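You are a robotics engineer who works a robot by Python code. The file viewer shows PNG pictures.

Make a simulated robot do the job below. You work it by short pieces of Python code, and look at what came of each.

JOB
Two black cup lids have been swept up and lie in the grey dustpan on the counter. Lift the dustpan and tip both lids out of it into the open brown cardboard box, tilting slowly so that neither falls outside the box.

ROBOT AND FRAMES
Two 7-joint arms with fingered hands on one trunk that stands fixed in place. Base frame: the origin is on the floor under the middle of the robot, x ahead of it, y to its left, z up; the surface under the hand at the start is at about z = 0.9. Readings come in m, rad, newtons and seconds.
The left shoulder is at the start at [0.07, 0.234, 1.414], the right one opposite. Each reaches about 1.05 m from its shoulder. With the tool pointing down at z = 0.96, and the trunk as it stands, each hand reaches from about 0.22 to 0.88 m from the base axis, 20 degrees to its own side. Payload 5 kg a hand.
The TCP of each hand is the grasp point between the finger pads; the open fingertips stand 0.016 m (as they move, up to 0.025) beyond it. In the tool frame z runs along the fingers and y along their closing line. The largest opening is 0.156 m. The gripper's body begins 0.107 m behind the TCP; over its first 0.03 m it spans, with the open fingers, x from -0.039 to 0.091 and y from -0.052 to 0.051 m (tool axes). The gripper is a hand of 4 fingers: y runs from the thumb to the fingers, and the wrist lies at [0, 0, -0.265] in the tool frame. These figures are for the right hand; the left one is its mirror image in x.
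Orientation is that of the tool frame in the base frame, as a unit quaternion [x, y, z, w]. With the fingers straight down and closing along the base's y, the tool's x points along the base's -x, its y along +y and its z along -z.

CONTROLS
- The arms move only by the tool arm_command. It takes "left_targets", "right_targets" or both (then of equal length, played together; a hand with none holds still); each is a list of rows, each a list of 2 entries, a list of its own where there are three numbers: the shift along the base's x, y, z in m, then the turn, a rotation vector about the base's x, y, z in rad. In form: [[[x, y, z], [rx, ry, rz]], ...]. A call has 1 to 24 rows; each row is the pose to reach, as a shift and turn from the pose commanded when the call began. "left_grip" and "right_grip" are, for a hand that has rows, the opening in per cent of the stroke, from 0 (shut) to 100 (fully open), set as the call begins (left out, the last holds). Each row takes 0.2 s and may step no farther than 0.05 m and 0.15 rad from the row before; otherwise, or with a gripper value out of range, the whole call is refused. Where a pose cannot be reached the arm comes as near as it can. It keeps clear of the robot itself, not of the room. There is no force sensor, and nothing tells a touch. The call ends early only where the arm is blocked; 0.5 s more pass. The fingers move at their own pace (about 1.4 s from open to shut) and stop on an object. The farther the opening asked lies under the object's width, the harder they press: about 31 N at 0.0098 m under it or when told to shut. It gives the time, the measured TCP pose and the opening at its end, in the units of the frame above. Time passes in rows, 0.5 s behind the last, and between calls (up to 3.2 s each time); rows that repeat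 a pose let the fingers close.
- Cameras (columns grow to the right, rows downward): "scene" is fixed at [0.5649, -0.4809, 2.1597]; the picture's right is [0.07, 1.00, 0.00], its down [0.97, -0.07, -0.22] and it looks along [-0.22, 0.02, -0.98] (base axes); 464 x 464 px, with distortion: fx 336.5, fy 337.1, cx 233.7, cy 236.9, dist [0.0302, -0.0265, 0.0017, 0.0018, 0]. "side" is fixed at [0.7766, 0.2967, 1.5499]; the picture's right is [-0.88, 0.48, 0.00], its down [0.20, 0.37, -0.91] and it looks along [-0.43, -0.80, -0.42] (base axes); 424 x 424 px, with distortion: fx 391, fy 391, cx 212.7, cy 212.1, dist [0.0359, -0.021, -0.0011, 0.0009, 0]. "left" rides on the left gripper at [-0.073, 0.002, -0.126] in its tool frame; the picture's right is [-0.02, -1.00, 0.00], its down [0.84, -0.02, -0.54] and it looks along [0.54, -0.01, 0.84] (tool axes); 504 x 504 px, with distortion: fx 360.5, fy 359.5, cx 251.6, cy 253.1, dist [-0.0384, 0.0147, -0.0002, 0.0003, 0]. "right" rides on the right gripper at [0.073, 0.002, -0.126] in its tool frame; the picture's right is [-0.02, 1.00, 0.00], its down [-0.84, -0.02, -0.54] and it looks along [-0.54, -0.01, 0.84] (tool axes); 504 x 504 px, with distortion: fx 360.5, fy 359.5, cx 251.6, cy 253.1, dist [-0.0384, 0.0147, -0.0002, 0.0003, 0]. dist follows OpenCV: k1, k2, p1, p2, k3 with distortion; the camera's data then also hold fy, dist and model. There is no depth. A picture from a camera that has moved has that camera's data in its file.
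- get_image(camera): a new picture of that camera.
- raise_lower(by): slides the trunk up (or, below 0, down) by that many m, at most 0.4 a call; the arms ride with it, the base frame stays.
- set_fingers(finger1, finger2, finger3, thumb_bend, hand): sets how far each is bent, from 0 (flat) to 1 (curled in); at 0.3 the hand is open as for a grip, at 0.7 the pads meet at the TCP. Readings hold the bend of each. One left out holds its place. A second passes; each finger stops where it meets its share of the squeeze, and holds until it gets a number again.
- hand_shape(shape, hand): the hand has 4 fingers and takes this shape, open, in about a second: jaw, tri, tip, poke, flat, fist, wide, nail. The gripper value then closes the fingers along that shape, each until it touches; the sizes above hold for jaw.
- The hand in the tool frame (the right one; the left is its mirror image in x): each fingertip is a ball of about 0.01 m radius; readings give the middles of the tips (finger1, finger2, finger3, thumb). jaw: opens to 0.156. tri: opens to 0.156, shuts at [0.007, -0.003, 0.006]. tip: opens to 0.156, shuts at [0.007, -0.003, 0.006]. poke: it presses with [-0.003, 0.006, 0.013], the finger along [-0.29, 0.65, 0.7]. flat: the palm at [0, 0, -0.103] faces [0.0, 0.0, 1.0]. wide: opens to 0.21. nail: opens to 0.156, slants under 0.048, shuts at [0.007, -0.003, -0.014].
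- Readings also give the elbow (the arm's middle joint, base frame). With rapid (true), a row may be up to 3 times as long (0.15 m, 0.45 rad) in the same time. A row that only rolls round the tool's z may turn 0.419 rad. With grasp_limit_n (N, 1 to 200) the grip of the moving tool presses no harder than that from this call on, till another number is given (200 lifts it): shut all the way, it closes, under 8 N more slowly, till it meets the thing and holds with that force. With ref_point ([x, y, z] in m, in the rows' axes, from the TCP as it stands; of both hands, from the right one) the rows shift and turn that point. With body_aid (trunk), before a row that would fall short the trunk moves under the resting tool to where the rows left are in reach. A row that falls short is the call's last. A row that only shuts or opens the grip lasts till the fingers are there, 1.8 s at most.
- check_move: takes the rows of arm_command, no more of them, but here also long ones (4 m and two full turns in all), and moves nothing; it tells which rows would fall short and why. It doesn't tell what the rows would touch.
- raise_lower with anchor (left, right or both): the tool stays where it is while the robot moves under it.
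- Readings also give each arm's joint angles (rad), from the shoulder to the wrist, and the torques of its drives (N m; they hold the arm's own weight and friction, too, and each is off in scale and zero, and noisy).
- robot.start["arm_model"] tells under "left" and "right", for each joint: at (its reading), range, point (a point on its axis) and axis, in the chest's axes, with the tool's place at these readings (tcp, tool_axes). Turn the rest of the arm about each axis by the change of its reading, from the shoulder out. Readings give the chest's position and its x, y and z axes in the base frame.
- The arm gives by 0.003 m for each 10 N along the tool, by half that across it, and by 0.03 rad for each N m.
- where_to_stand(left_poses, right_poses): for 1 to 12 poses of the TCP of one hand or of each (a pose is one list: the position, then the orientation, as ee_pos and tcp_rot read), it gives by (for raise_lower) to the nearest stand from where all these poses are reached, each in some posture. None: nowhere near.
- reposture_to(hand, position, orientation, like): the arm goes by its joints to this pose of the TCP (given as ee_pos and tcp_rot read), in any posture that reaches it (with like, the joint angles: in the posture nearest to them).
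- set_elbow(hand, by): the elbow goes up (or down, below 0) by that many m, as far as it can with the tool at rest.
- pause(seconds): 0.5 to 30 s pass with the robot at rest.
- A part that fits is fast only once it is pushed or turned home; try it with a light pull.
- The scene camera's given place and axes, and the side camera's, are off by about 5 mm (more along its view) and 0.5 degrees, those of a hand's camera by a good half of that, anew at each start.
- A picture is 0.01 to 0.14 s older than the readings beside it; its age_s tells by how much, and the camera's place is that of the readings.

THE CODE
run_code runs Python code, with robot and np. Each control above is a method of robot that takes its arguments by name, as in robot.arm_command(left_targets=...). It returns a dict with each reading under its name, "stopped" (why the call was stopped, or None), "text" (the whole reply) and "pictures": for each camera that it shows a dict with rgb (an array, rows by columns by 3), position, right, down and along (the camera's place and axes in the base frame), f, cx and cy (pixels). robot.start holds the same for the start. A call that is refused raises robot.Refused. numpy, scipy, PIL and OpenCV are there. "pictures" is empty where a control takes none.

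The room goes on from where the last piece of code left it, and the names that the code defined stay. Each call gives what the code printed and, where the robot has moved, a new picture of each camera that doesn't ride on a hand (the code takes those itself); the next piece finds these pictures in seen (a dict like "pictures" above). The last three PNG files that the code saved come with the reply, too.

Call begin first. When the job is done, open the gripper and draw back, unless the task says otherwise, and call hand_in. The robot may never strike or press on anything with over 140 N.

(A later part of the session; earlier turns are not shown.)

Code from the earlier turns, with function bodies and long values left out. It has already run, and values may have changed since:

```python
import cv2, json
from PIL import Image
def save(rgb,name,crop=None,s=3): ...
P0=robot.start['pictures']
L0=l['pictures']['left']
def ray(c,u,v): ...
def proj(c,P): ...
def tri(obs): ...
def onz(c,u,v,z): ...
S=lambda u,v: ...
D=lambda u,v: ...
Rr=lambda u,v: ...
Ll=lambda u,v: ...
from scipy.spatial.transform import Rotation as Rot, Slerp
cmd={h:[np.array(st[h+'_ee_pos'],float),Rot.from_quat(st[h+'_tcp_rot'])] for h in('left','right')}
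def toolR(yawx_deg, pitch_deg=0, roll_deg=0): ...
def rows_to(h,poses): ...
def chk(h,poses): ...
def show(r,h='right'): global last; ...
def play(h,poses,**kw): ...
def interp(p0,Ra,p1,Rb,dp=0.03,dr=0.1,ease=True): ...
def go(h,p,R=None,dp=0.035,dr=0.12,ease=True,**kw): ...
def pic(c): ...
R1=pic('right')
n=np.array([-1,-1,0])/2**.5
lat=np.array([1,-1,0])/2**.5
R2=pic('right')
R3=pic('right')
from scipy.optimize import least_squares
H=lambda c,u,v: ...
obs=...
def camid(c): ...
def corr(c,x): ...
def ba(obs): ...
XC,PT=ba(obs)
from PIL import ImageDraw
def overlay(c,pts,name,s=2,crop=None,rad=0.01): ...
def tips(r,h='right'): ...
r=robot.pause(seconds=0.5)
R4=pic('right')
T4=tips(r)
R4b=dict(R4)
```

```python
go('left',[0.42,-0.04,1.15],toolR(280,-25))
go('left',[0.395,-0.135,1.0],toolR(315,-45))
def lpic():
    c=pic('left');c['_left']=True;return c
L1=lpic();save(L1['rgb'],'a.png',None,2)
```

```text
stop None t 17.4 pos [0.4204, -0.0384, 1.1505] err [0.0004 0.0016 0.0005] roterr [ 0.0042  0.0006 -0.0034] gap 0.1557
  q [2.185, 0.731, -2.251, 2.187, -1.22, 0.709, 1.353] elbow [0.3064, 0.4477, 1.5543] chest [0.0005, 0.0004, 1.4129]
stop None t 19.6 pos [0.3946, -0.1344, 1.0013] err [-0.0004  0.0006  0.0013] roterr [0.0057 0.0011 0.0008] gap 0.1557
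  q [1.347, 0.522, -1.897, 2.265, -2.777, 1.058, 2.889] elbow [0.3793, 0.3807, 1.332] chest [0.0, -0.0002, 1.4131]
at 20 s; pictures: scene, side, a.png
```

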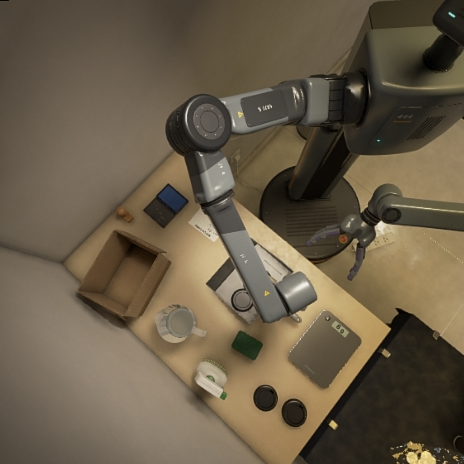

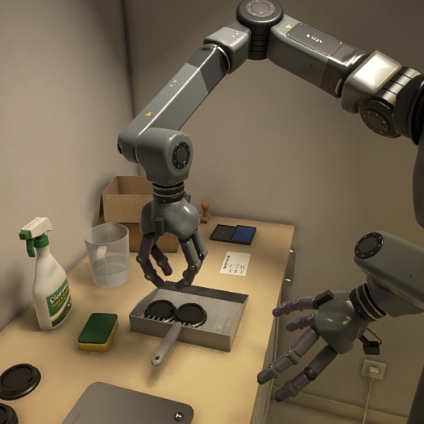

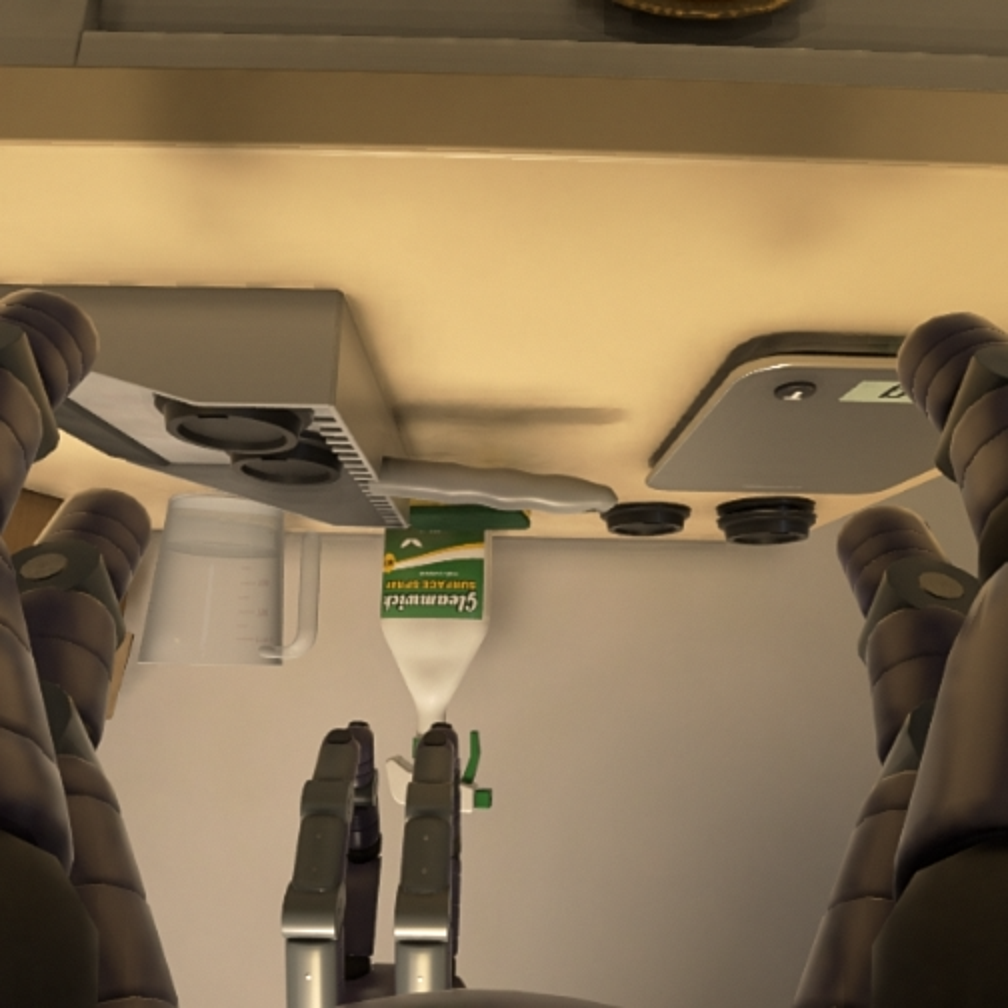

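```python
root=np.array([0.5146,-0.3453,0])
def onlat(c,u,v,l=0,o0=root,la=lat):
    o,d=ray(c,u,v);return o+d*(l-(o-o0)@la)/(d@la)
for u,v0,v1 in((390,458,496),(440,460,500),(480,469,504),(510,469,507),(560,476,511),(600,484,512)):
    a=onlat(L1,u/2-.5,v0/2-.5);b=onlat(L1,u/2-.5,v1/2-.5)
    print(round((a-root)@n,4),a[2].round(4),b[2].round(4),'mid',((a[2]+b[2])/2).round(4))
print('tips pred',(proj(L1,T4)+.5)*2, (proj(L1,T4-[0,0,.01])+.5)*2)
print(onlat(L1,343/2-.5,291/2-.5,-0.122),onlat(L1,336/2-.5,404/2-.5,-0.122))
for k in('hole','root','bfar','bnear'):
    o=[x for x in obs[k] if camid(x[0])==2];p,e=tri(o);print(k,p,e,(p-root)@n,(p-root)@lat)
L1b=dict(L1);L1b['rgb']=(255*(L1['rgb']/255.)**0.7)
overlay(L1b,T4,'a.png',5,(140,200,330,420))
```

```text
-0.0051 0.9307 0.9517 mid 0.9412
-0.032 0.9313 0.9534 mid 0.9423
-0.0536 0.9359 0.9552 mid 0.9455
-0.0697 0.9356 0.9565 mid 0.946
-0.0965 0.9389 0.9582 mid 0.9485
-0.118 0.9429 0.9583 mid 0.9506
tips pred [[342.9639 758.3826]
 [435.5093 759.5578]
 [442.7634 750.0807]
 [356.2186 748.7921]] [[344.1949 736.2144]
 [436.2204 737.3719]
 [443.3642 730.2874]
 [357.2555 729.0128]]
[ 0.4299 -0.2575  0.8996] [ 0.4302 -0.2571  0.9456]
hole [ 0.5927 -0.2661  0.9574] [0.0017, 0.0021, 0.0025, 0.0052] -0.11125150378826255 -0.0008119489953243259
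root [ 0.5102 -0.3487  0.9494] [0.0017, 0.0026, 0.0015, 0.0052] 0.005535196056645487 -0.0007242896716621564
bfar [ 0.6025 -0.4309  0.9347] [0.0031, 0.0031, 0.0061] -0.0016599069810932995 0.12265646547482477
bnear [ 0.4267 -0.2575  0.9395] [0.0006, 0.0024, 0.0028] 7.171807101034668e-05 -0.12417180758883346
at 20 s; pictures: a.png
```

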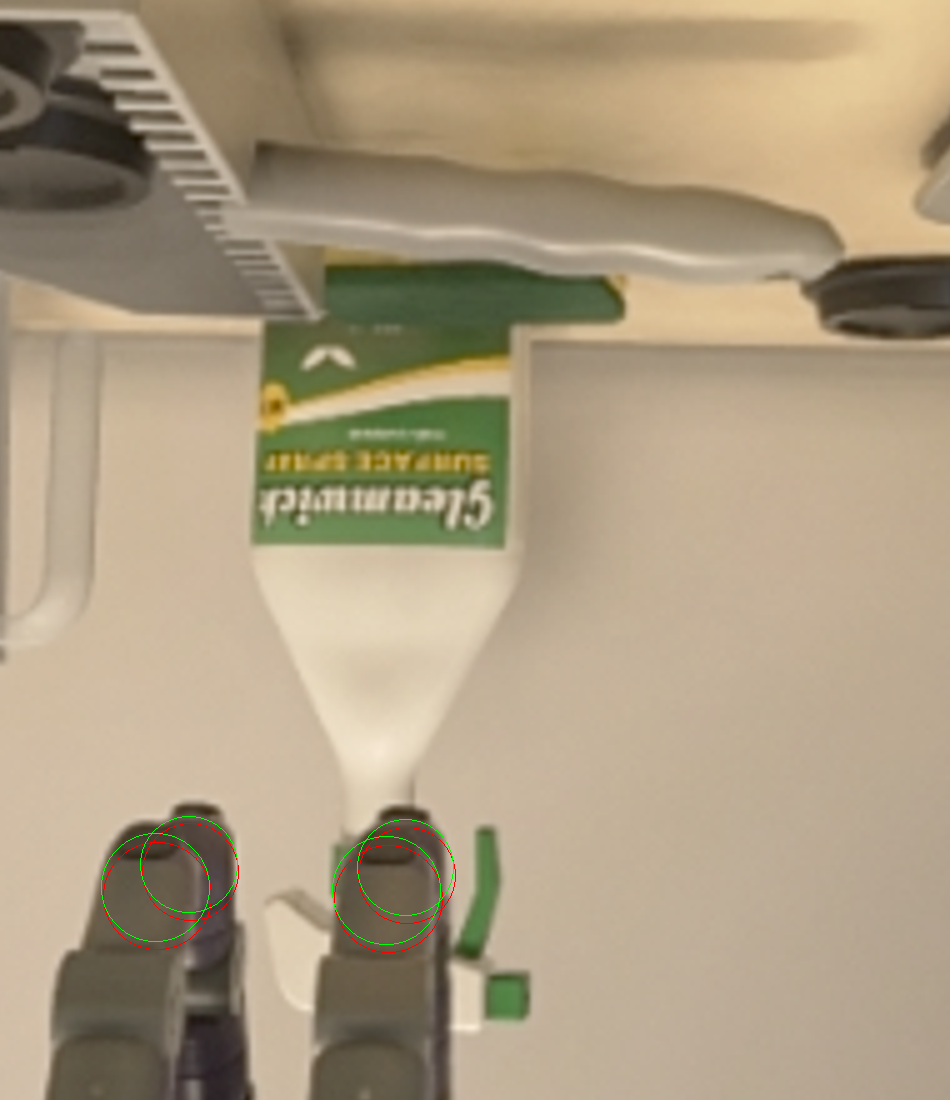

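```python
Rg=toolR(225,5.5)
hc=root-0.048*n-0.0005*lat+[0,0,0.9455]
G=hc-Rg.apply([0,0,0.0062])
print(G)
go('right',G+[0,0,0.06],Rg,right_grip=35)
robot.pause(seconds=0.6)
r=go('right',G,Rg,dp=0.015)
r=robot.pause(seconds=0.5);show(r);T=tips(r);print(T,(T-root)@n,(T-root)@lat)
L2=lpic();R5=pic('right')
L2['rgb']=(255*(L2['rgb']/255.)**0.7)
overlay(L2,T,'a.png',6,(160,200,330,320));save(R5['rgb'],'b.png',None,2)
```

```text
[ 0.5478 -0.3114  0.9517]
stop None t 20.8 pos [0.5479, -0.3099, 1.0117] err [0.0001 0.0015 0.    ] roterr [-0.0001 -0.0015 -0.0006] gap 0.0535
  q [-0.852, 2.173, 0.314, 1.81, -1.234, 0.81, 1.246] elbow [0.2446, -0.5189, 1.5274] chest [-0.0002, 0.0001, 1.4134]
stop None t 23.2 pos [0.5481, -0.31, 0.9521] err [0.0003 0.0014 0.0004] roterr [-0.     -0.0015 -0.0025] gap 0.0539
  q [-1.012, 2.232, 0.333, 1.742, -1.232, 0.688, 1.248] elbow [0.2779, -0.5074, 1.5073] chest [-0.0002, -0.0001, 1.4134]
stop None t 23.7 pos [0.5483, -0.3101, 0.9516] err [ 0.0005  0.0013 -0.0001] roterr [-0.     -0.0015 -0.0025] gap 0.0539
  q [-1.014, 2.232, 0.333, 1.742, -1.232, 0.688, 1.248] elbow [0.2779, -0.5074, 1.5073] chest [-0.0001, -0.0001, 1.4134]
[[ 0.507  -0.2993  0.9435]
 [ 0.5386 -0.2679  0.9479]
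 [ 0.5912 -0.3205  0.9475]
 [ 0.5605 -0.3509  0.9427]] [-0.0271 -0.0717 -0.0717 -0.0285] [-0.0379 -0.0378  0.0366  0.0364]
at 24 s; pictures: scene, side, a.png, b.png
```

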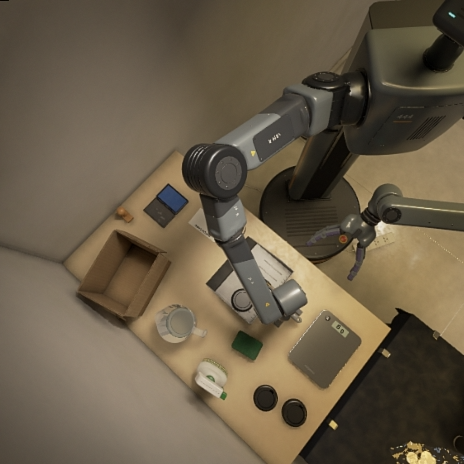

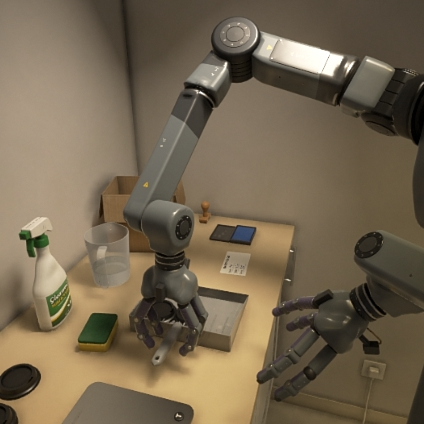

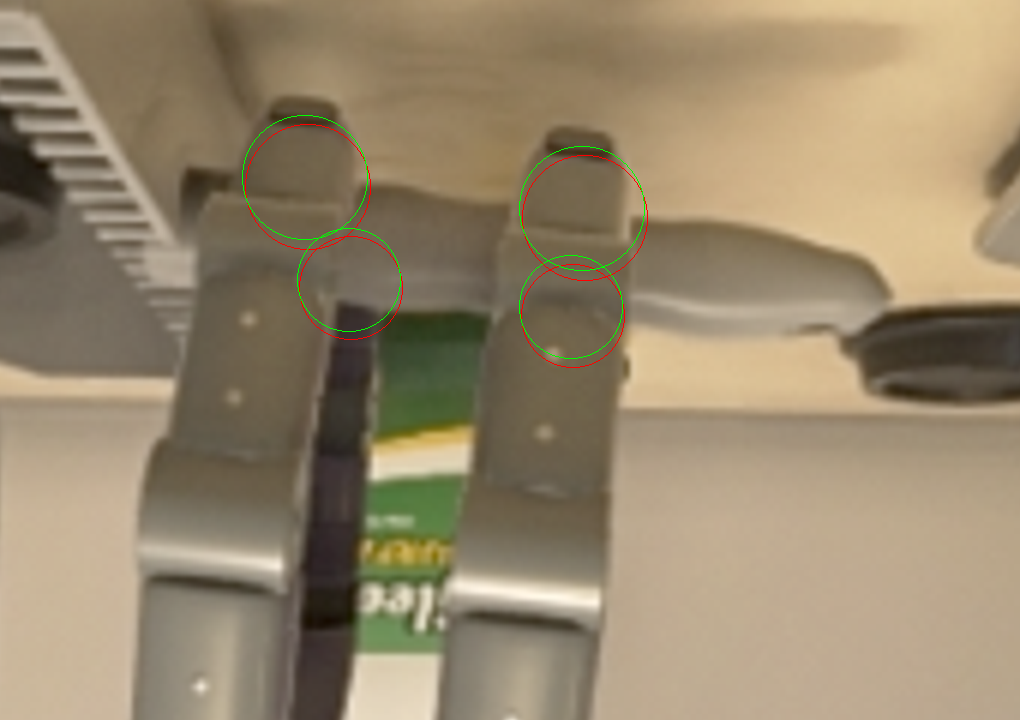

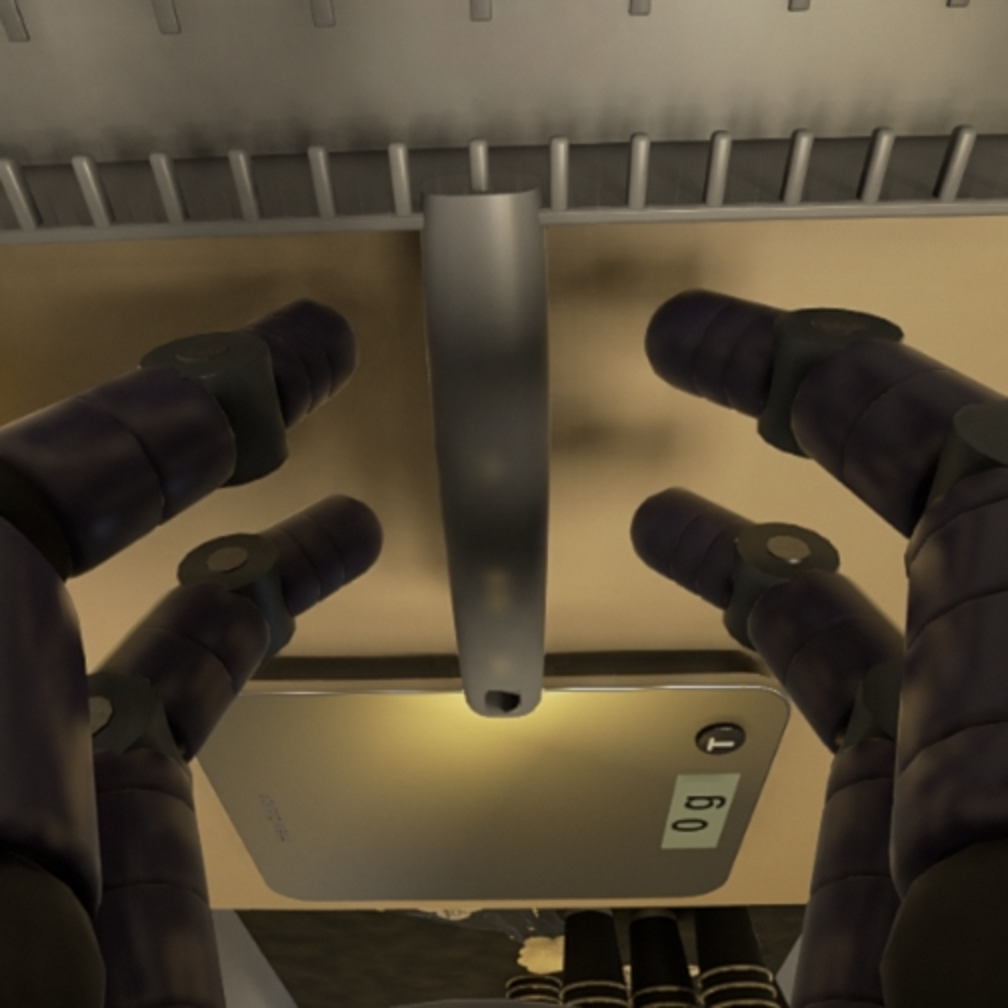

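```python
G=G+0.0022*lat+[0,0,0.0003]
go('right',G,Rg)
r=play('right',[(G,Rg)]*3,right_grip=18)
r=robot.pause(seconds=0.6)
r=play('right',[(G,Rg)]*6,right_grip=0)
r=robot.pause(seconds=0.6);show(r);T=tips(r);print(r['right_fingertips'],r['right_bend'],r['right_joint torques']);tq0=r['right_joint torques']
L2=lpic();R5=pic('right')
L2['rgb']=(255*(L2['rgb']/255.)**0.7)
overlay(L2,T,'a.png',6,(160,200,330,320));save(R5['rgb'],'b.png',None,2)
```

```text
stop None t 24.3 pos [0.5494, -0.3127, 0.9502] err [ 0.0001  0.0003 -0.0018] roterr [-0.     -0.0015 -0.0025] gap 0.0539
  q [-1.014, 2.229, 0.335, 1.735, -1.227, 0.691, 1.239] elbow [0.2771, -0.5042, 1.5077] chest [-0.0001, -0.0002, 1.4134]
stop None t 25.6 pos [0.5493, -0.3125, 0.9502] err [-0.      0.0005 -0.0018] roterr [-0.     -0.0015 -0.0025] gap 0.0276
  q [-1.014, 2.231, 0.335, 1.735, -1.227, 0.691, 1.239] elbow [0.2771, -0.5042, 1.5077] chest [-0.0001, -0.0001, 1.4134]
stop None t 28.2 pos [0.5502, -0.3139, 0.9513] err [ 0.0009 -0.0009 -0.0007] roterr [ 0.0006 -0.0033 -0.0007] gap 0.0179
  q [-1.018, 2.229, 0.337, 1.733, -1.227, 0.689, 1.237] elbow [0.2762, -0.5016, 1.5037] chest [0.0001, -0.0002, 1.4134]
stop None t 28.8 pos [0.5502, -0.3139, 0.9513] err [ 0.0009 -0.0009 -0.0007] roterr [ 0.0006 -0.0033 -0.0007] gap 0.0179
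  q [-1.018, 2.229, 0.337, 1.733, -1.227, 0.689, 1.237] elbow [0.2762, -0.5016, 1.5037] chest [0.0001, -0.0002, 1.4134]
[[0.0224, 0.0185, 0.005], [-0.0219, 0.018, 0.0055], [-0.0221, -0.0175, 0.0056], [0.0223, -0.0165, 0.0046]] [0.66, 0.66, 0.67, 0.65] [23.43, 5.41, 14.96, -2.16, 0.82, -0.1, 0.13]
at 29 s; pictures: scene, side, a.png, b.png
```

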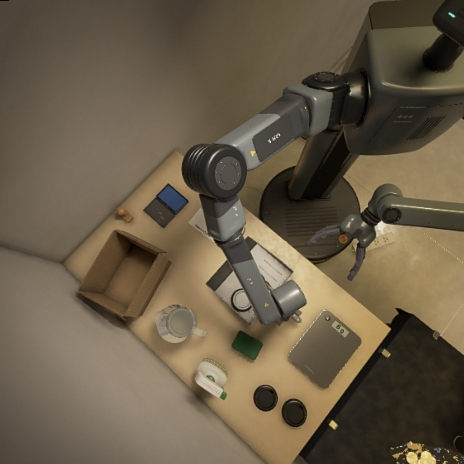

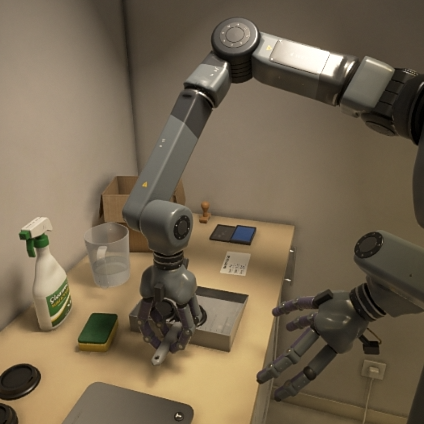

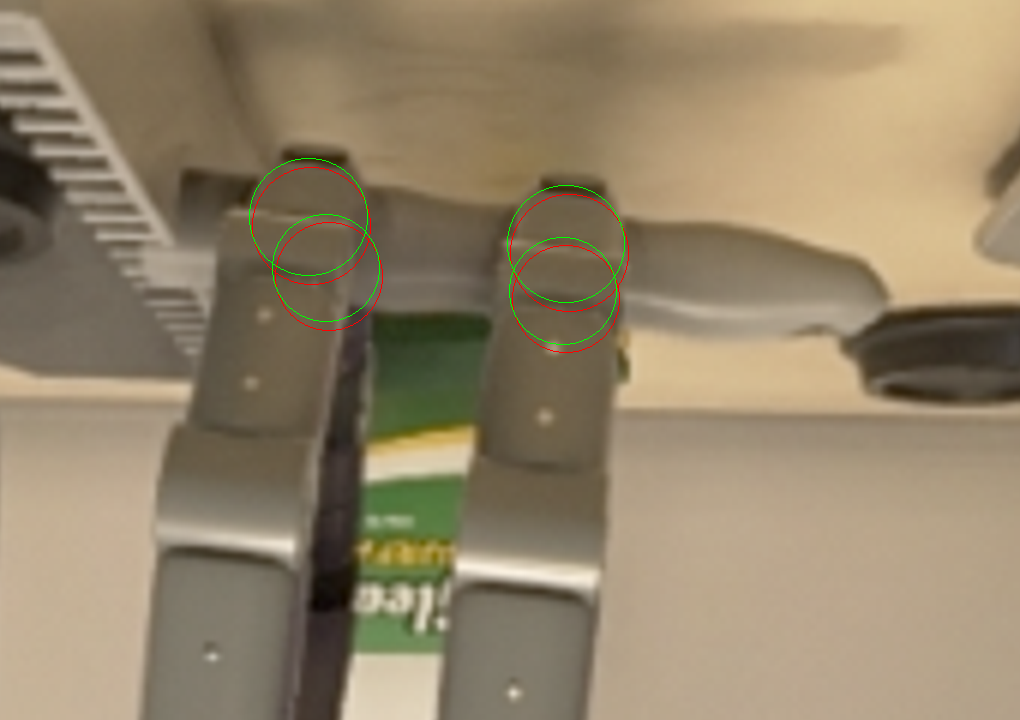

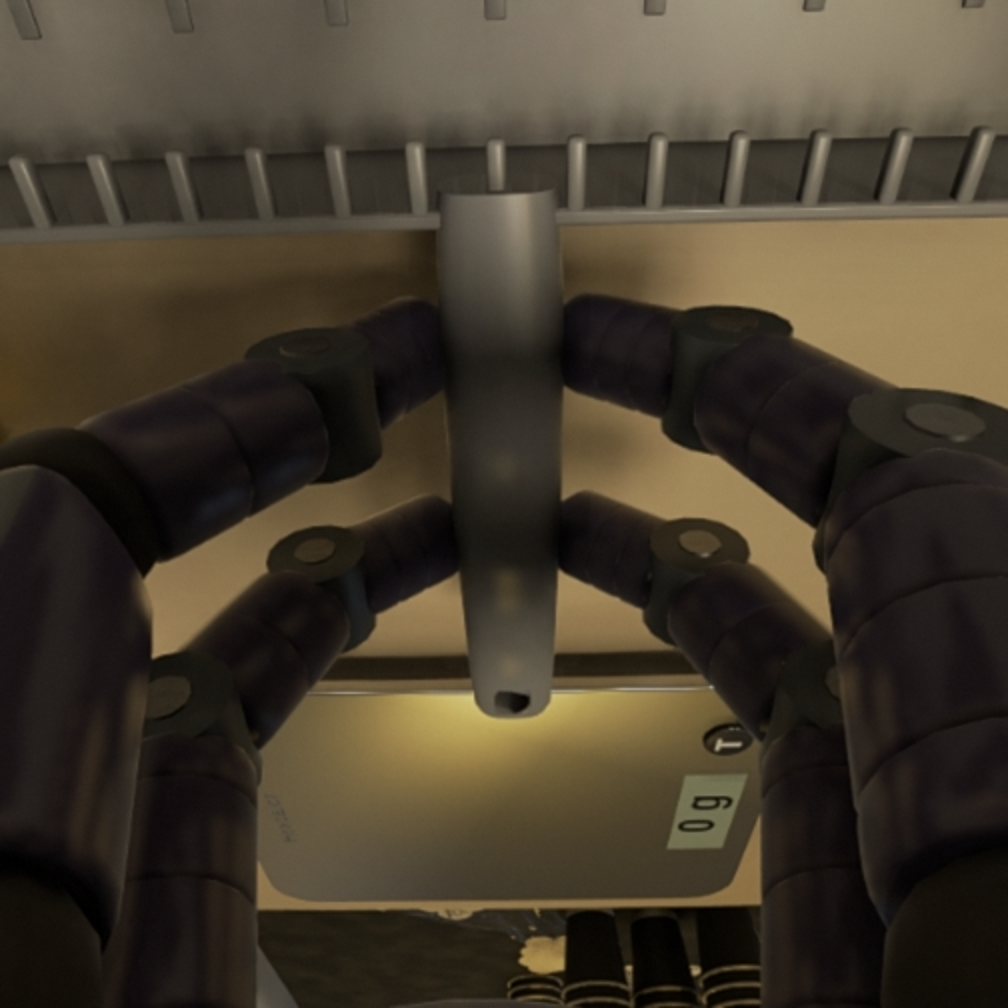

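```python
Gm=np.array(r['right_ee_pos']);Rgm=Rot.from_quat(r['right_tcp_rot']);Rgrasp_img=R5
go('right',G+[0,0,0.03],toolR(225,3.5),dp=0.006)
r=robot.pause(seconds=1.0);show(r);print(r['right_fingertips'],r['right_bend'],r['right_joint torques'])
L3=lpic();R6=pic('right')
save(L3['rgb'][::-1,::-1],'a.png',None,2);save(R6['rgb'],'b.png',None,2)
```

```text
stop None t 30.6 pos [0.5504, -0.3132, 0.9806] err [ 0.0011 -0.0002 -0.0014] roterr [ 0.0012 -0.0012  0.0013] gap 0.0182
  q [-0.941, 2.222, 0.335, 1.759, -1.22, 0.78, 1.246] elbow [0.268, -0.5063, 1.5159] chest [0.0008, -0.0011, 1.4118]
stop None t 31.6 pos [0.5495, -0.3119, 0.9813] err [ 0.0002  0.0011 -0.0007] roterr [0.0015 0.0032 0.0014] gap 0.0181
  q [-0.941, 2.224, 0.335, 1.759, -1.22, 0.784, 1.246] elbow [0.2657, -0.5057, 1.5145] chest [0.0009, -0.0009, 1.4118]
[[0.0224, 0.0185, 0.005], [-0.0216, 0.017, 0.0051], [-0.0221, -0.0175, 0.0056], [0.0217, -0.0174, 0.0055]] [0.66, 0.66, 0.67, 0.65] [24.29, 5.73, 15.2, -2.61, 0.73, 0.02, 0.03]
at 32 s; pictures: scene, side, a.png, b.png
```

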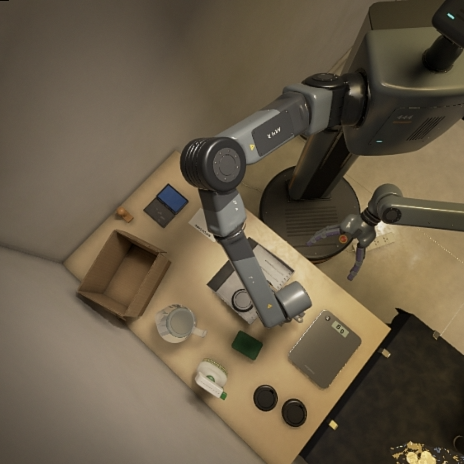

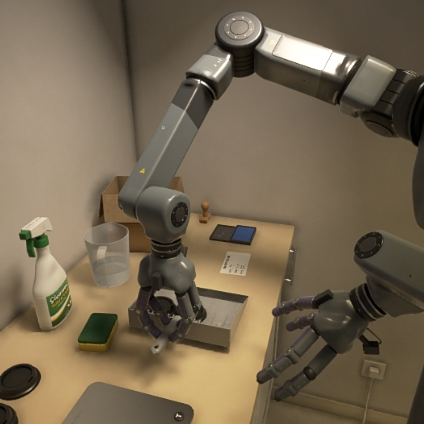

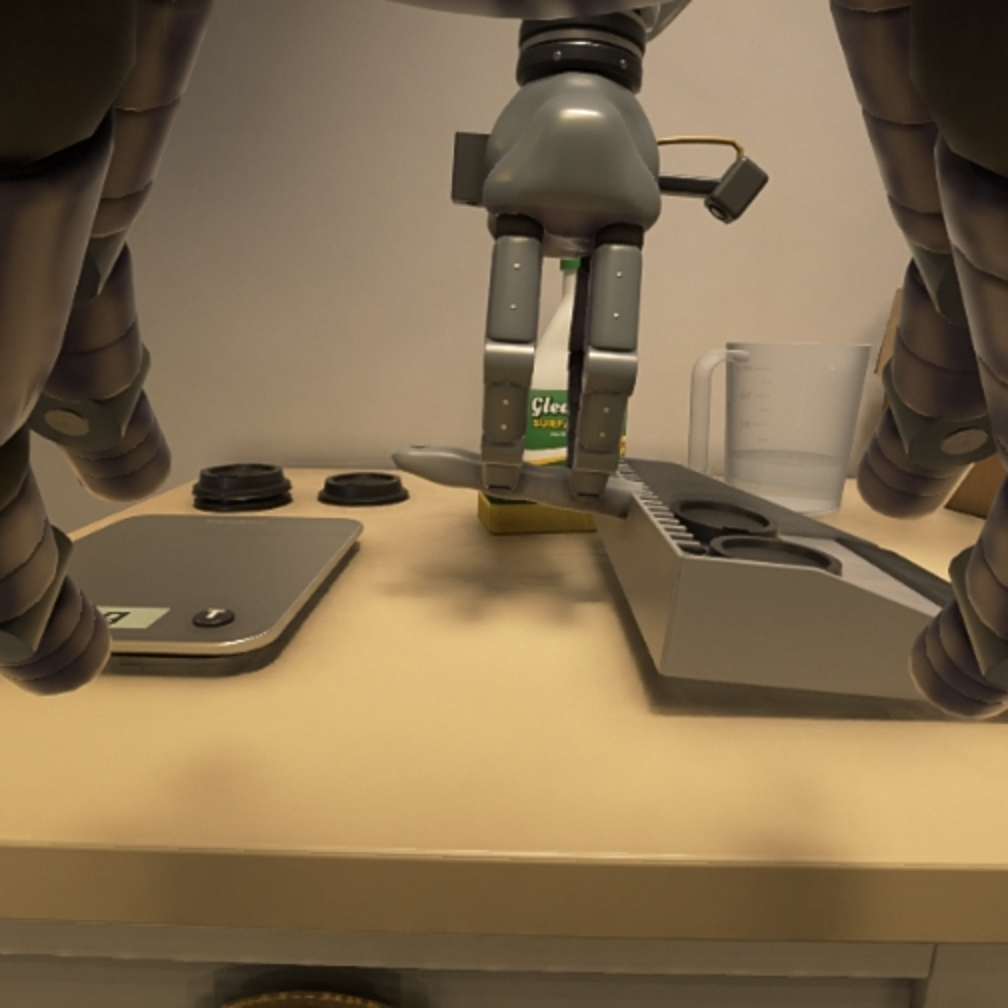

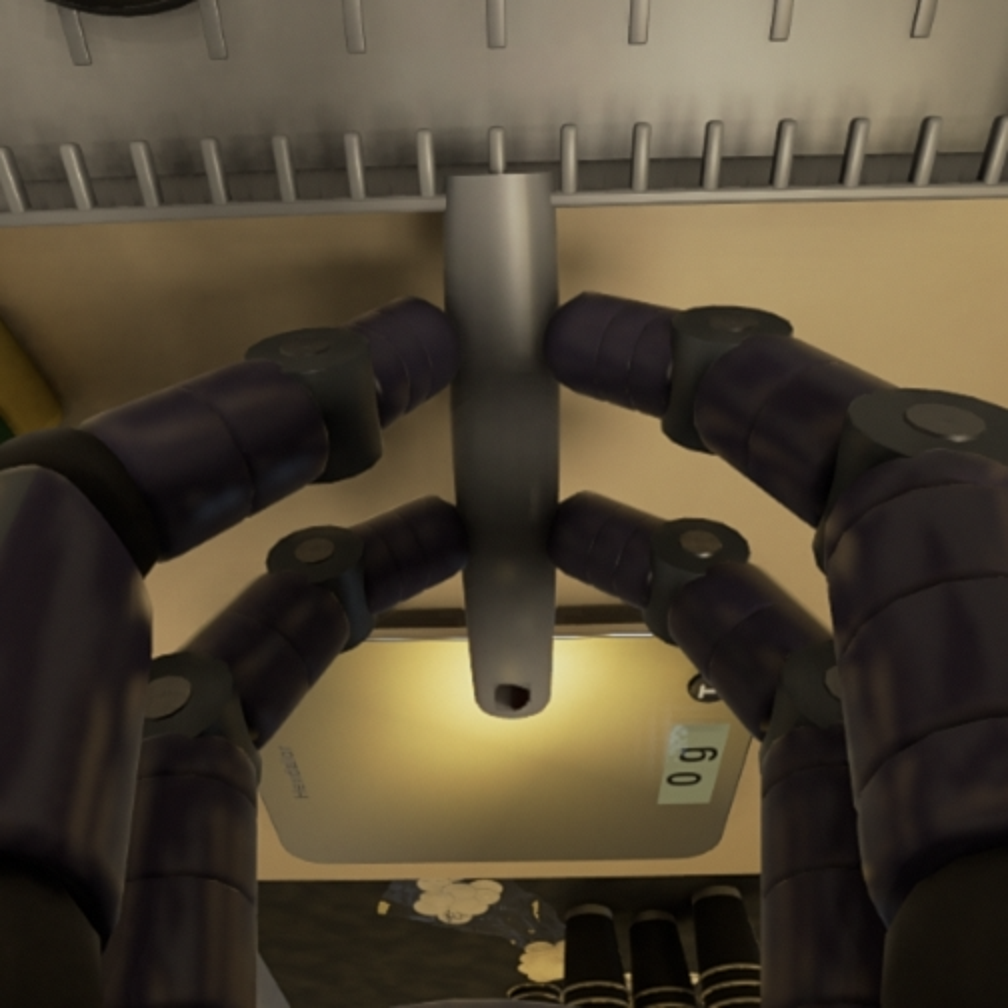

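```python
def meas(tag=''):
    L=lpic();R=pic('right');return L,R
def panel(L,R):
    a=Image.fromarray((255*(L['rgb'][::-1,::-1]/255.)**0.7).astype(np.uint8)).crop((180,190,360,310)).resize((720,480),Image.BICUBIC)
    b=Image.fromarray((255*(R['rgb']/255.)**0.7).astype(np.uint8)).crop((130,50,370,370)).resize((360,480),Image.BICUBIC)
    return np.hstack([np.array(a),np.array(b)])
ps=[panel(*meas())]
go('right',G+[0,0,0.019],toolR(225,3.5),dp=0.004);r=robot.pause(seconds=0.5);print(r['right_fingertips'],r['right_finger_gap']);ps.append(panel(*meas()))
go('right',G+[0,0,0.010],toolR(225,3.5),dp=0.004);r=robot.pause(seconds=0.5);print(r['right_fingertips'],r['right_finger_gap']);ps.append(panel(*meas()))
print(r['text'])
save(np.vstack(ps),'a.png',None,1)
```

```text
stop None t 32.8 pos [0.5497, -0.3106, 0.9709] err [ 0.0004  0.0024 -0.0001] roterr [-0.0079  0.0102 -0.0013] gap 0.0182
  q [-0.972, 2.246, 0.342, 1.74, -1.213, 0.775, 1.25] elbow [0.2759, -0.4983, 1.5137] chest [0.0009, -0.0007, 1.4119]
[[0.0224, 0.0185, 0.005], [-0.0216, 0.017, 0.0051], [-0.0221, -0.0175, 0.0056], [0.0221, -0.0164, 0.005]] 0.0182
stop None t 34.3 pos [0.5493, -0.3124, 0.9633] err [-0.      0.0006  0.0013] roterr [-0.0154  0.0179 -0.0013] gap 0.0188
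  q [-0.998, 2.264, 0.346, 1.726, -1.21, 0.766, 1.253] elbow [0.282, -0.4963, 1.5105] chest [0.0007, -0.0006, 1.4119]
[[0.0219, 0.0181, 0.0054], [-0.0218, 0.0181, 0.0061], [-0.0221, -0.0175, 0.0056], [0.0224, -0.0162, 0.005]] 0.0188
clock: 34.8
left_ee_pos: [0.3949, -0.1343, 1.0013]
left_tcp_rot: [0.854, -0.354, 0.352, 0.144]
left_finger_gap: 0.1557
left_shape: jaw
left_bend: [0.3, 0.3, 0.3, 0.3]
left_fingertips: [[-0.0224, 0.0882, 0.0053], [0.0226, 0.0875, 0.0059], [0.022, -0.0878, 0.0058], [-0.0222, -0.0875, 0.0063]]
left_joint angles: [1.351, 0.522, -1.894, 2.269, -2.772, 1.059, 2.887]
left_joint torques: [17.48, -0.78, 11.77, 5.85, -0.04, -0.27, 0.03]
left_elbow: [0.3809, 0.3806, 1.3303]
right_ee_pos: [0.5493, -0.3125, 0.9633]
right_tcp_rot: [-0.382, 0.924, 0.008, 0.017]
right_finger_gap: 0.0188
right_shape: jaw
right_bend: [0.66, 0.66, 0.67, 0.65]
right_fingertips: [[0.0219, 0.0181, 0.0054], [-0.0218, 0.0181, 0.0061], [-0.0221, -0.0175, 0.0056], [0.0224, -0.0162, 0.005]]
right_joint angles: [-0.998, 2.264, 0.346, 1.724, -1.21, 0.766, 1.253]
right_joint torques: [23.1, 4.74, 13.55, -2.77, 0.71, -0.37, 0.02]
right_elbow: [0.284, -0.4953, 1.5125]
trunk travel left (down, up): [-0.8, 0.14]
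chest position: [0.0007, -0.0006, 1.4118]
chest axes: [[1.0, 0.0, -0.0002], [0.0, 1.0, 0.0], [0.0002, 0.0, 1.0]]
at 35 s; pictures: scene, side, a.png
```

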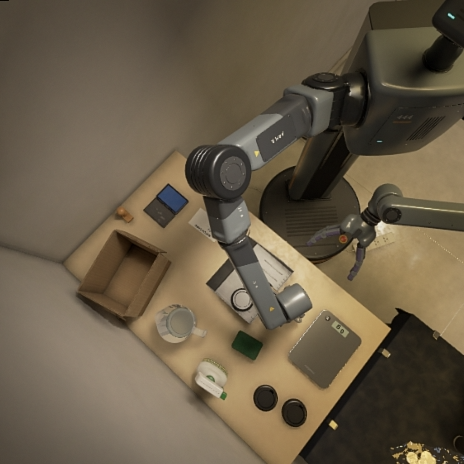

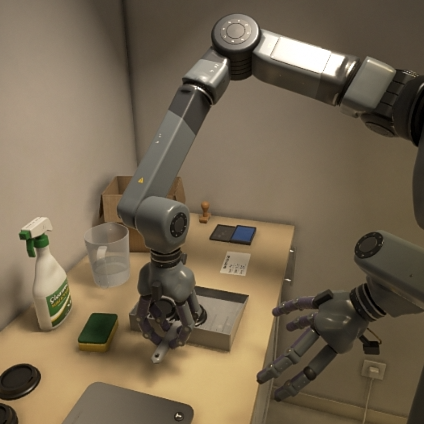

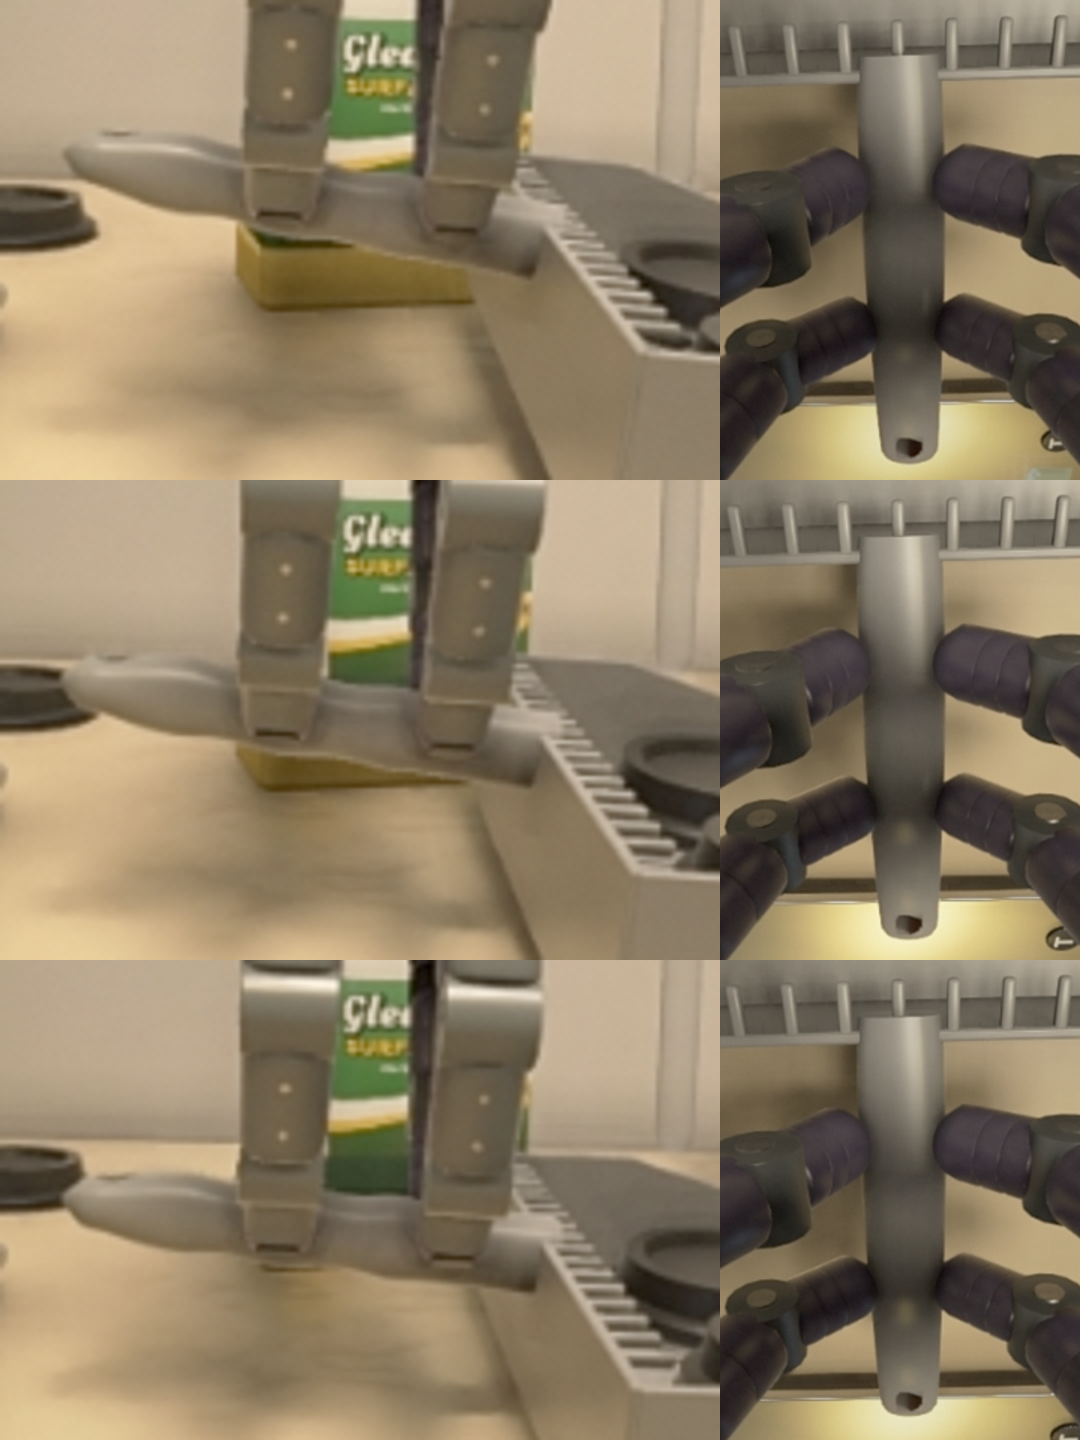

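```python
go('right',G+[0,0,0.0095],toolR(225,0),dp=0.004,dr=0.02);r=robot.pause(seconds=0.5);ps=[panel(*meas())]
play('right',[tuple(cmd['right'])]*3,right_grip=25)
for dz in (0.009,0.0045,0,-0.0045):
    go('right',G+[0,0,dz],Rg,dp=0.006,dr=0.05)
    r=robot.arm_command(right_targets=[[[0,0,0],[0,0,0]]]*8,right_grip=0,grasp_limit_n=4)
    r=robot.pause(seconds=0.6)
    T=tips(r);print('DZ',dz,'gap',r['right_finger_gap'],r['right_fingertips'],T[:,2],r['right_bend'])
    if dz in(0,-0.0045):ps.append(panel(*meas()))
    r=robot.arm_command(right_targets=[[[0,0,0],[0,0,0]]]*3,right_grip=25)
save(np.vstack(ps),'a.png',None,1)
```

```text
stop None t 36.1 pos [0.5499, -0.3127, 0.9617] err [0.0006 0.0003 0.0002] roterr [-0.0018 -0.0008 -0.0014] gap 0.0184
  q [-1.012, 2.304, 0.351, 1.707, -1.197, 0.792, 1.269] elbow [0.2948, -0.4886, 1.5141] chest [0.0008, -0.0009, 1.4118]
stop None t 38.2 pos [0.5501, -0.3125, 0.9617] err [0.0008 0.0005 0.0002] roterr [-0.0018 -0.0008  0.0005] gap 0.0396
  q [-1.012, 2.302, 0.351, 1.707, -1.197, 0.791, 1.267] elbow [0.2936, -0.4912, 1.5147] chest [0.0006, -0.0008, 1.4118]
stop None t 39.3 pos [0.5494, -0.312, 0.9596] err [ 0.0001  0.001  -0.0014] roterr [ 0.0016 -0.0008  0.0013] gap 0.0396
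  q [-0.984, 2.211, 0.332, 1.749, -1.227, 0.712, 1.232] elbow [0.2697, -0.51, 1.5091] chest [0.001, 0.0008, 1.4114]
DZ 0.009 gap 0.0201 [[0.0218, 0.0173, 0.0061], [-0.0218, 0.0176, 0.0061], [-0.0217, -0.0208, 0.0064], [0.0215, -0.02, 0.0061]] [0.9515 0.9558 0.9555 0.9515] [0.66, 0.66, 0.65, 0.64]
stop None t 44.7 pos [0.5497, -0.3131, 0.9568] err [ 0.0004 -0.0001  0.0003] roterr [ 0.0024 -0.0026  0.0013] gap 0.039
  q [-0.997, 2.217, 0.335, 1.744, -1.225, 0.703, 1.232] elbow [0.2709, -0.5093, 1.5031] chest [0.0009, 0.0005, 1.4114]
DZ 0.0045 gap 0.0213 [[0.0219, 0.0177, 0.0059], [-0.0221, 0.0176, 0.0061], [-0.0229, -0.0191, 0.0058], [0.0229, -0.0186, 0.0064]] [0.9469 0.951  0.9514 0.9463] [0.66, 0.66, 0.65, 0.64]
stop None t 50.2 pos [0.5484, -0.3118, 0.9515] err [-0.0009  0.0012 -0.0005] roterr [ 0.0024 -0.0026  0.0013] gap 0.038
  q [-1.009, 2.222, 0.335, 1.74, -1.227, 0.693, 1.232] elbow [0.2731, -0.5061, 1.5024] chest [0.0009, 0.0004, 1.4114]
DZ 0 gap 0.0166 [[0.0218, 0.0206, 0.005], [-0.0216, 0.0202, 0.0059], [-0.0221, -0.0182, 0.0057], [0.0227, -0.0166, 0.0067]] [0.9445 0.948  0.9483 0.9428] [0.65, 0.65, 0.66, 0.67]
stop None t 55.5 pos [0.5495, -0.3122, 0.9475] err [0.0002 0.0008 0.    ] roterr [ 0.0051 -0.0037 -0.0005] gap 0.0392
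  q [-1.021, 2.225, 0.337, 1.733, -1.225, 0.686, 1.23] elbow [0.2756, -0.5043, 1.503] chest [0.0009, 0.0004, 1.4114]
DZ -0.0045 gap 0.0185 [[0.022, 0.0176, 0.0066], [-0.0225, 0.0174, 0.0047], [-0.0214, -0.019, 0.0064], [0.0219, -0.0188, 0.0064]] [0.9388 0.9452 0.9434 0.939 ] [0.66, 0.66, 0.65, 0.65]
at 61 s; pictures: scene, side, a.png
```

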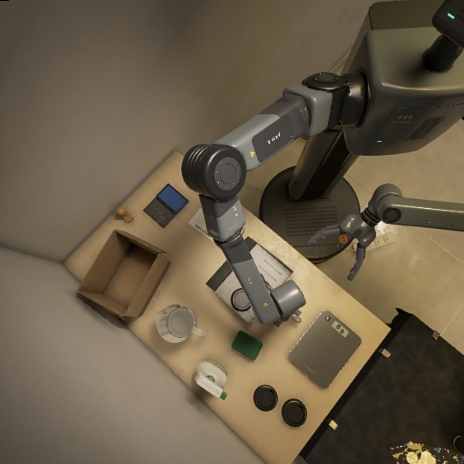

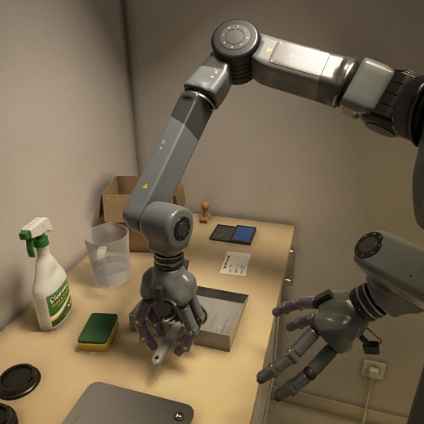

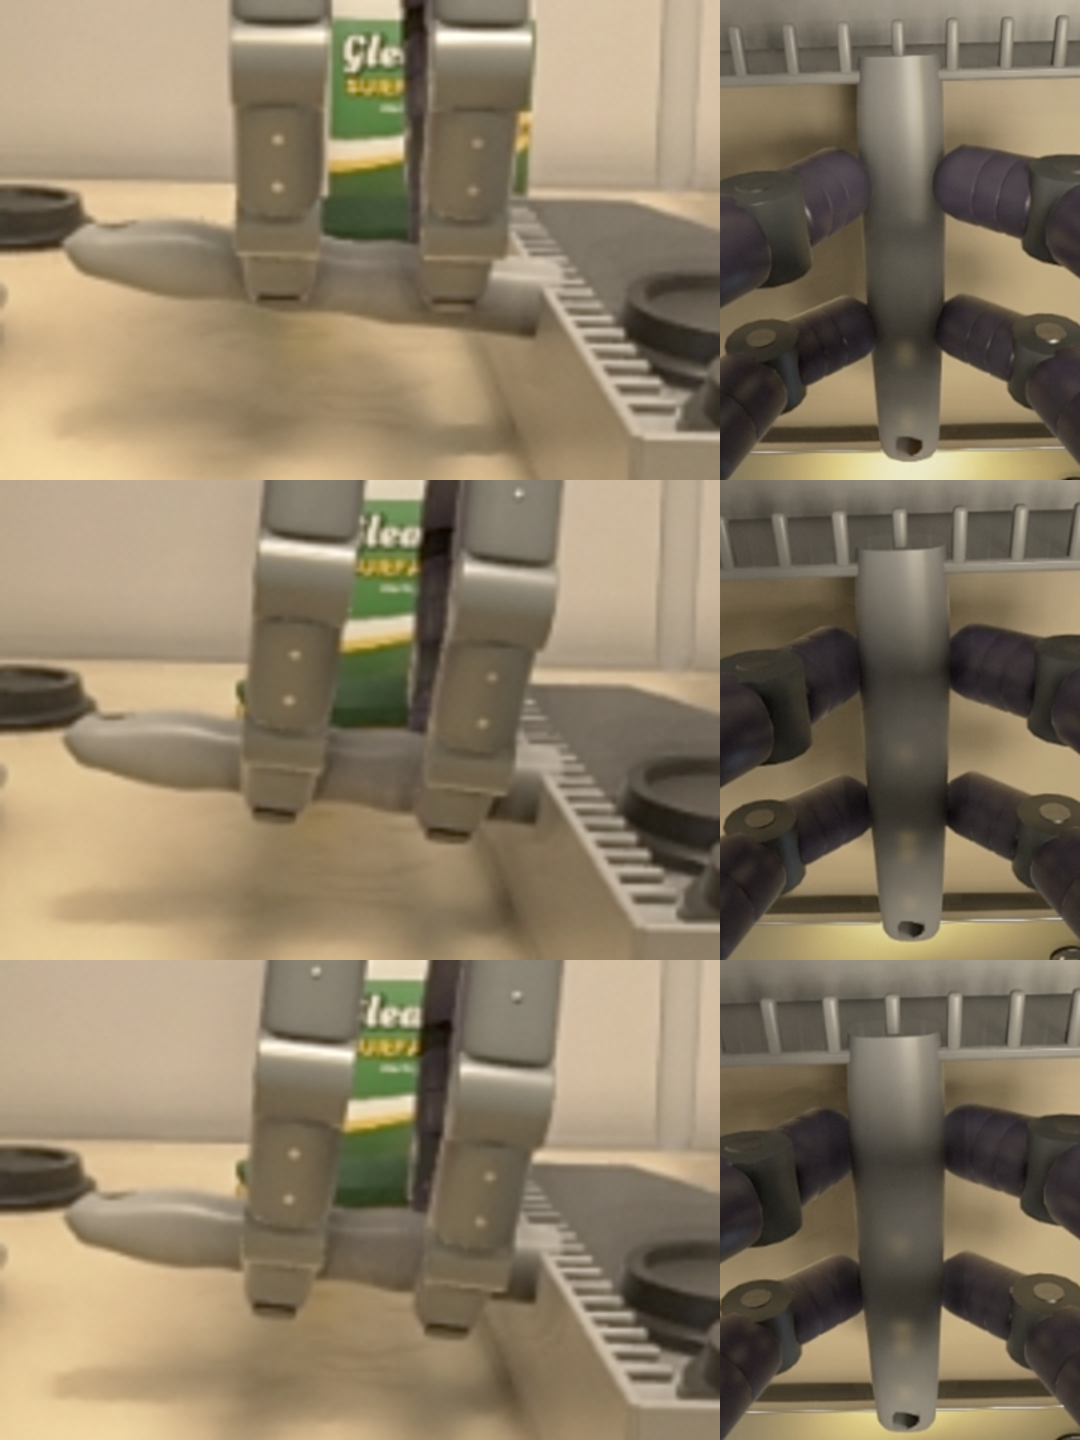

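```python
from scipy.signal import find_peaks
def teeth(R):
    g=R['rgb'].astype(float).mean(2)
    row=g[78:90,110:400].mean(0);row=cv2.GaussianBlur(row[None],(0,0),1.0)[0]-cv2.GaussianBlur(row[None],(0,0),6)[0]
    x=np.arange(len(row));per=np.arange(30,48,0.02)
    a=[abs(np.sum(row*np.exp(2j*np.pi*x/p)))+abs(np.sum(row*np.exp(4j*np.pi*x/p)))+abs(np.sum(row*np.exp(6j*np.pi*x/p))) for p in per]
    return round(per[np.argmax(a)],2)
print(teeth(R5),teeth(R6))
G2=G+[0,0,-0.004]
go('right',G2,Rg)
r=robot.arm_command(right_targets=[[[0,0,0],[0,0,0]]]*8,right_grip=0,grasp_limit_n=200)
def rep(tag,keep=None):
    r=robot.pause(seconds=0.5);L,R=meas()
    print(tag,'z',r['right_ee_pos'][2],'teeth',teeth(R),'gap',r['right_finger_gap'],'tips',np.array(r['right_fingertips'])[:,1:].ravel(),'tq',r['right_joint torques'])
    if keep is not None:keep.append(panel(L,R))
    return r
ps=[]
rep('closed');robot.pause(seconds=2);rep('closed2',ps)
for dz in(0.003,0.006,0.010):
    robot.arm_command(right_targets=rows_to('right',[(G2+[0,0,dz],Rg)]));cmd['right']=[G2+[0,0,dz],Rg]
    rep(dz,ps if dz>0.004 else None)
save(np.vstack(ps),'a.png',None,1)
```

```text
40.12 35.66
stop None t 61.0 pos [0.5494, -0.3122, 0.9477] err [ 0.0001  0.0008 -0.0003] roterr [ 0.0051 -0.0037 -0.0005] gap 0.038
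  q [-1.021, 2.225, 0.337, 1.733, -1.225, 0.686, 1.23] elbow [0.2756, -0.5043, 1.503] chest [0.0008, 0.0004, 1.4114]
closed z 0.9472 teeth 41.68 gap 0.019 tips [ 0.017   0.0057  0.0183  0.0058 -0.0174  0.0046 -0.0172  0.0049] tq [23.82, 5.55, 14.57, -2.43, 0.81, -0.15, 0.14]
closed2 z 0.9472 teeth 41.68 gap 0.019 tips [ 0.017   0.0057  0.0183  0.0058 -0.0174  0.0046 -0.0172  0.0049] tq [23.84, 5.47, 14.87, -2.36, 0.8, -0.18, 0.11]
0.003 z 0.9496 teeth 41.52 gap 0.0191 tips [ 0.017   0.0057  0.0183  0.0058 -0.0174  0.0046 -0.0172  0.0049] tq [23.3, 5.63, 14.99, -2.67, 0.77, -0.02, 0.06]
0.006 z 0.9526 teeth 41.36 gap 0.0191 tips [ 0.017   0.0057  0.0183  0.0058 -0.0174  0.0046 -0.0172  0.0049] tq [23.53, 5.11, 14.89, -2.6, 0.74, -0.02, 0.07]
0.01 z 0.9559 teeth 41.3 gap 0.0191 tips [ 0.017   0.0057  0.0183  0.0058 -0.0174  0.0046 -0.0172  0.0049] tq [23.13, 5.9, 14.86, -2.58, 0.8, -0.01, 0.12]
at 70 s; pictures: scene, side, a.png
```

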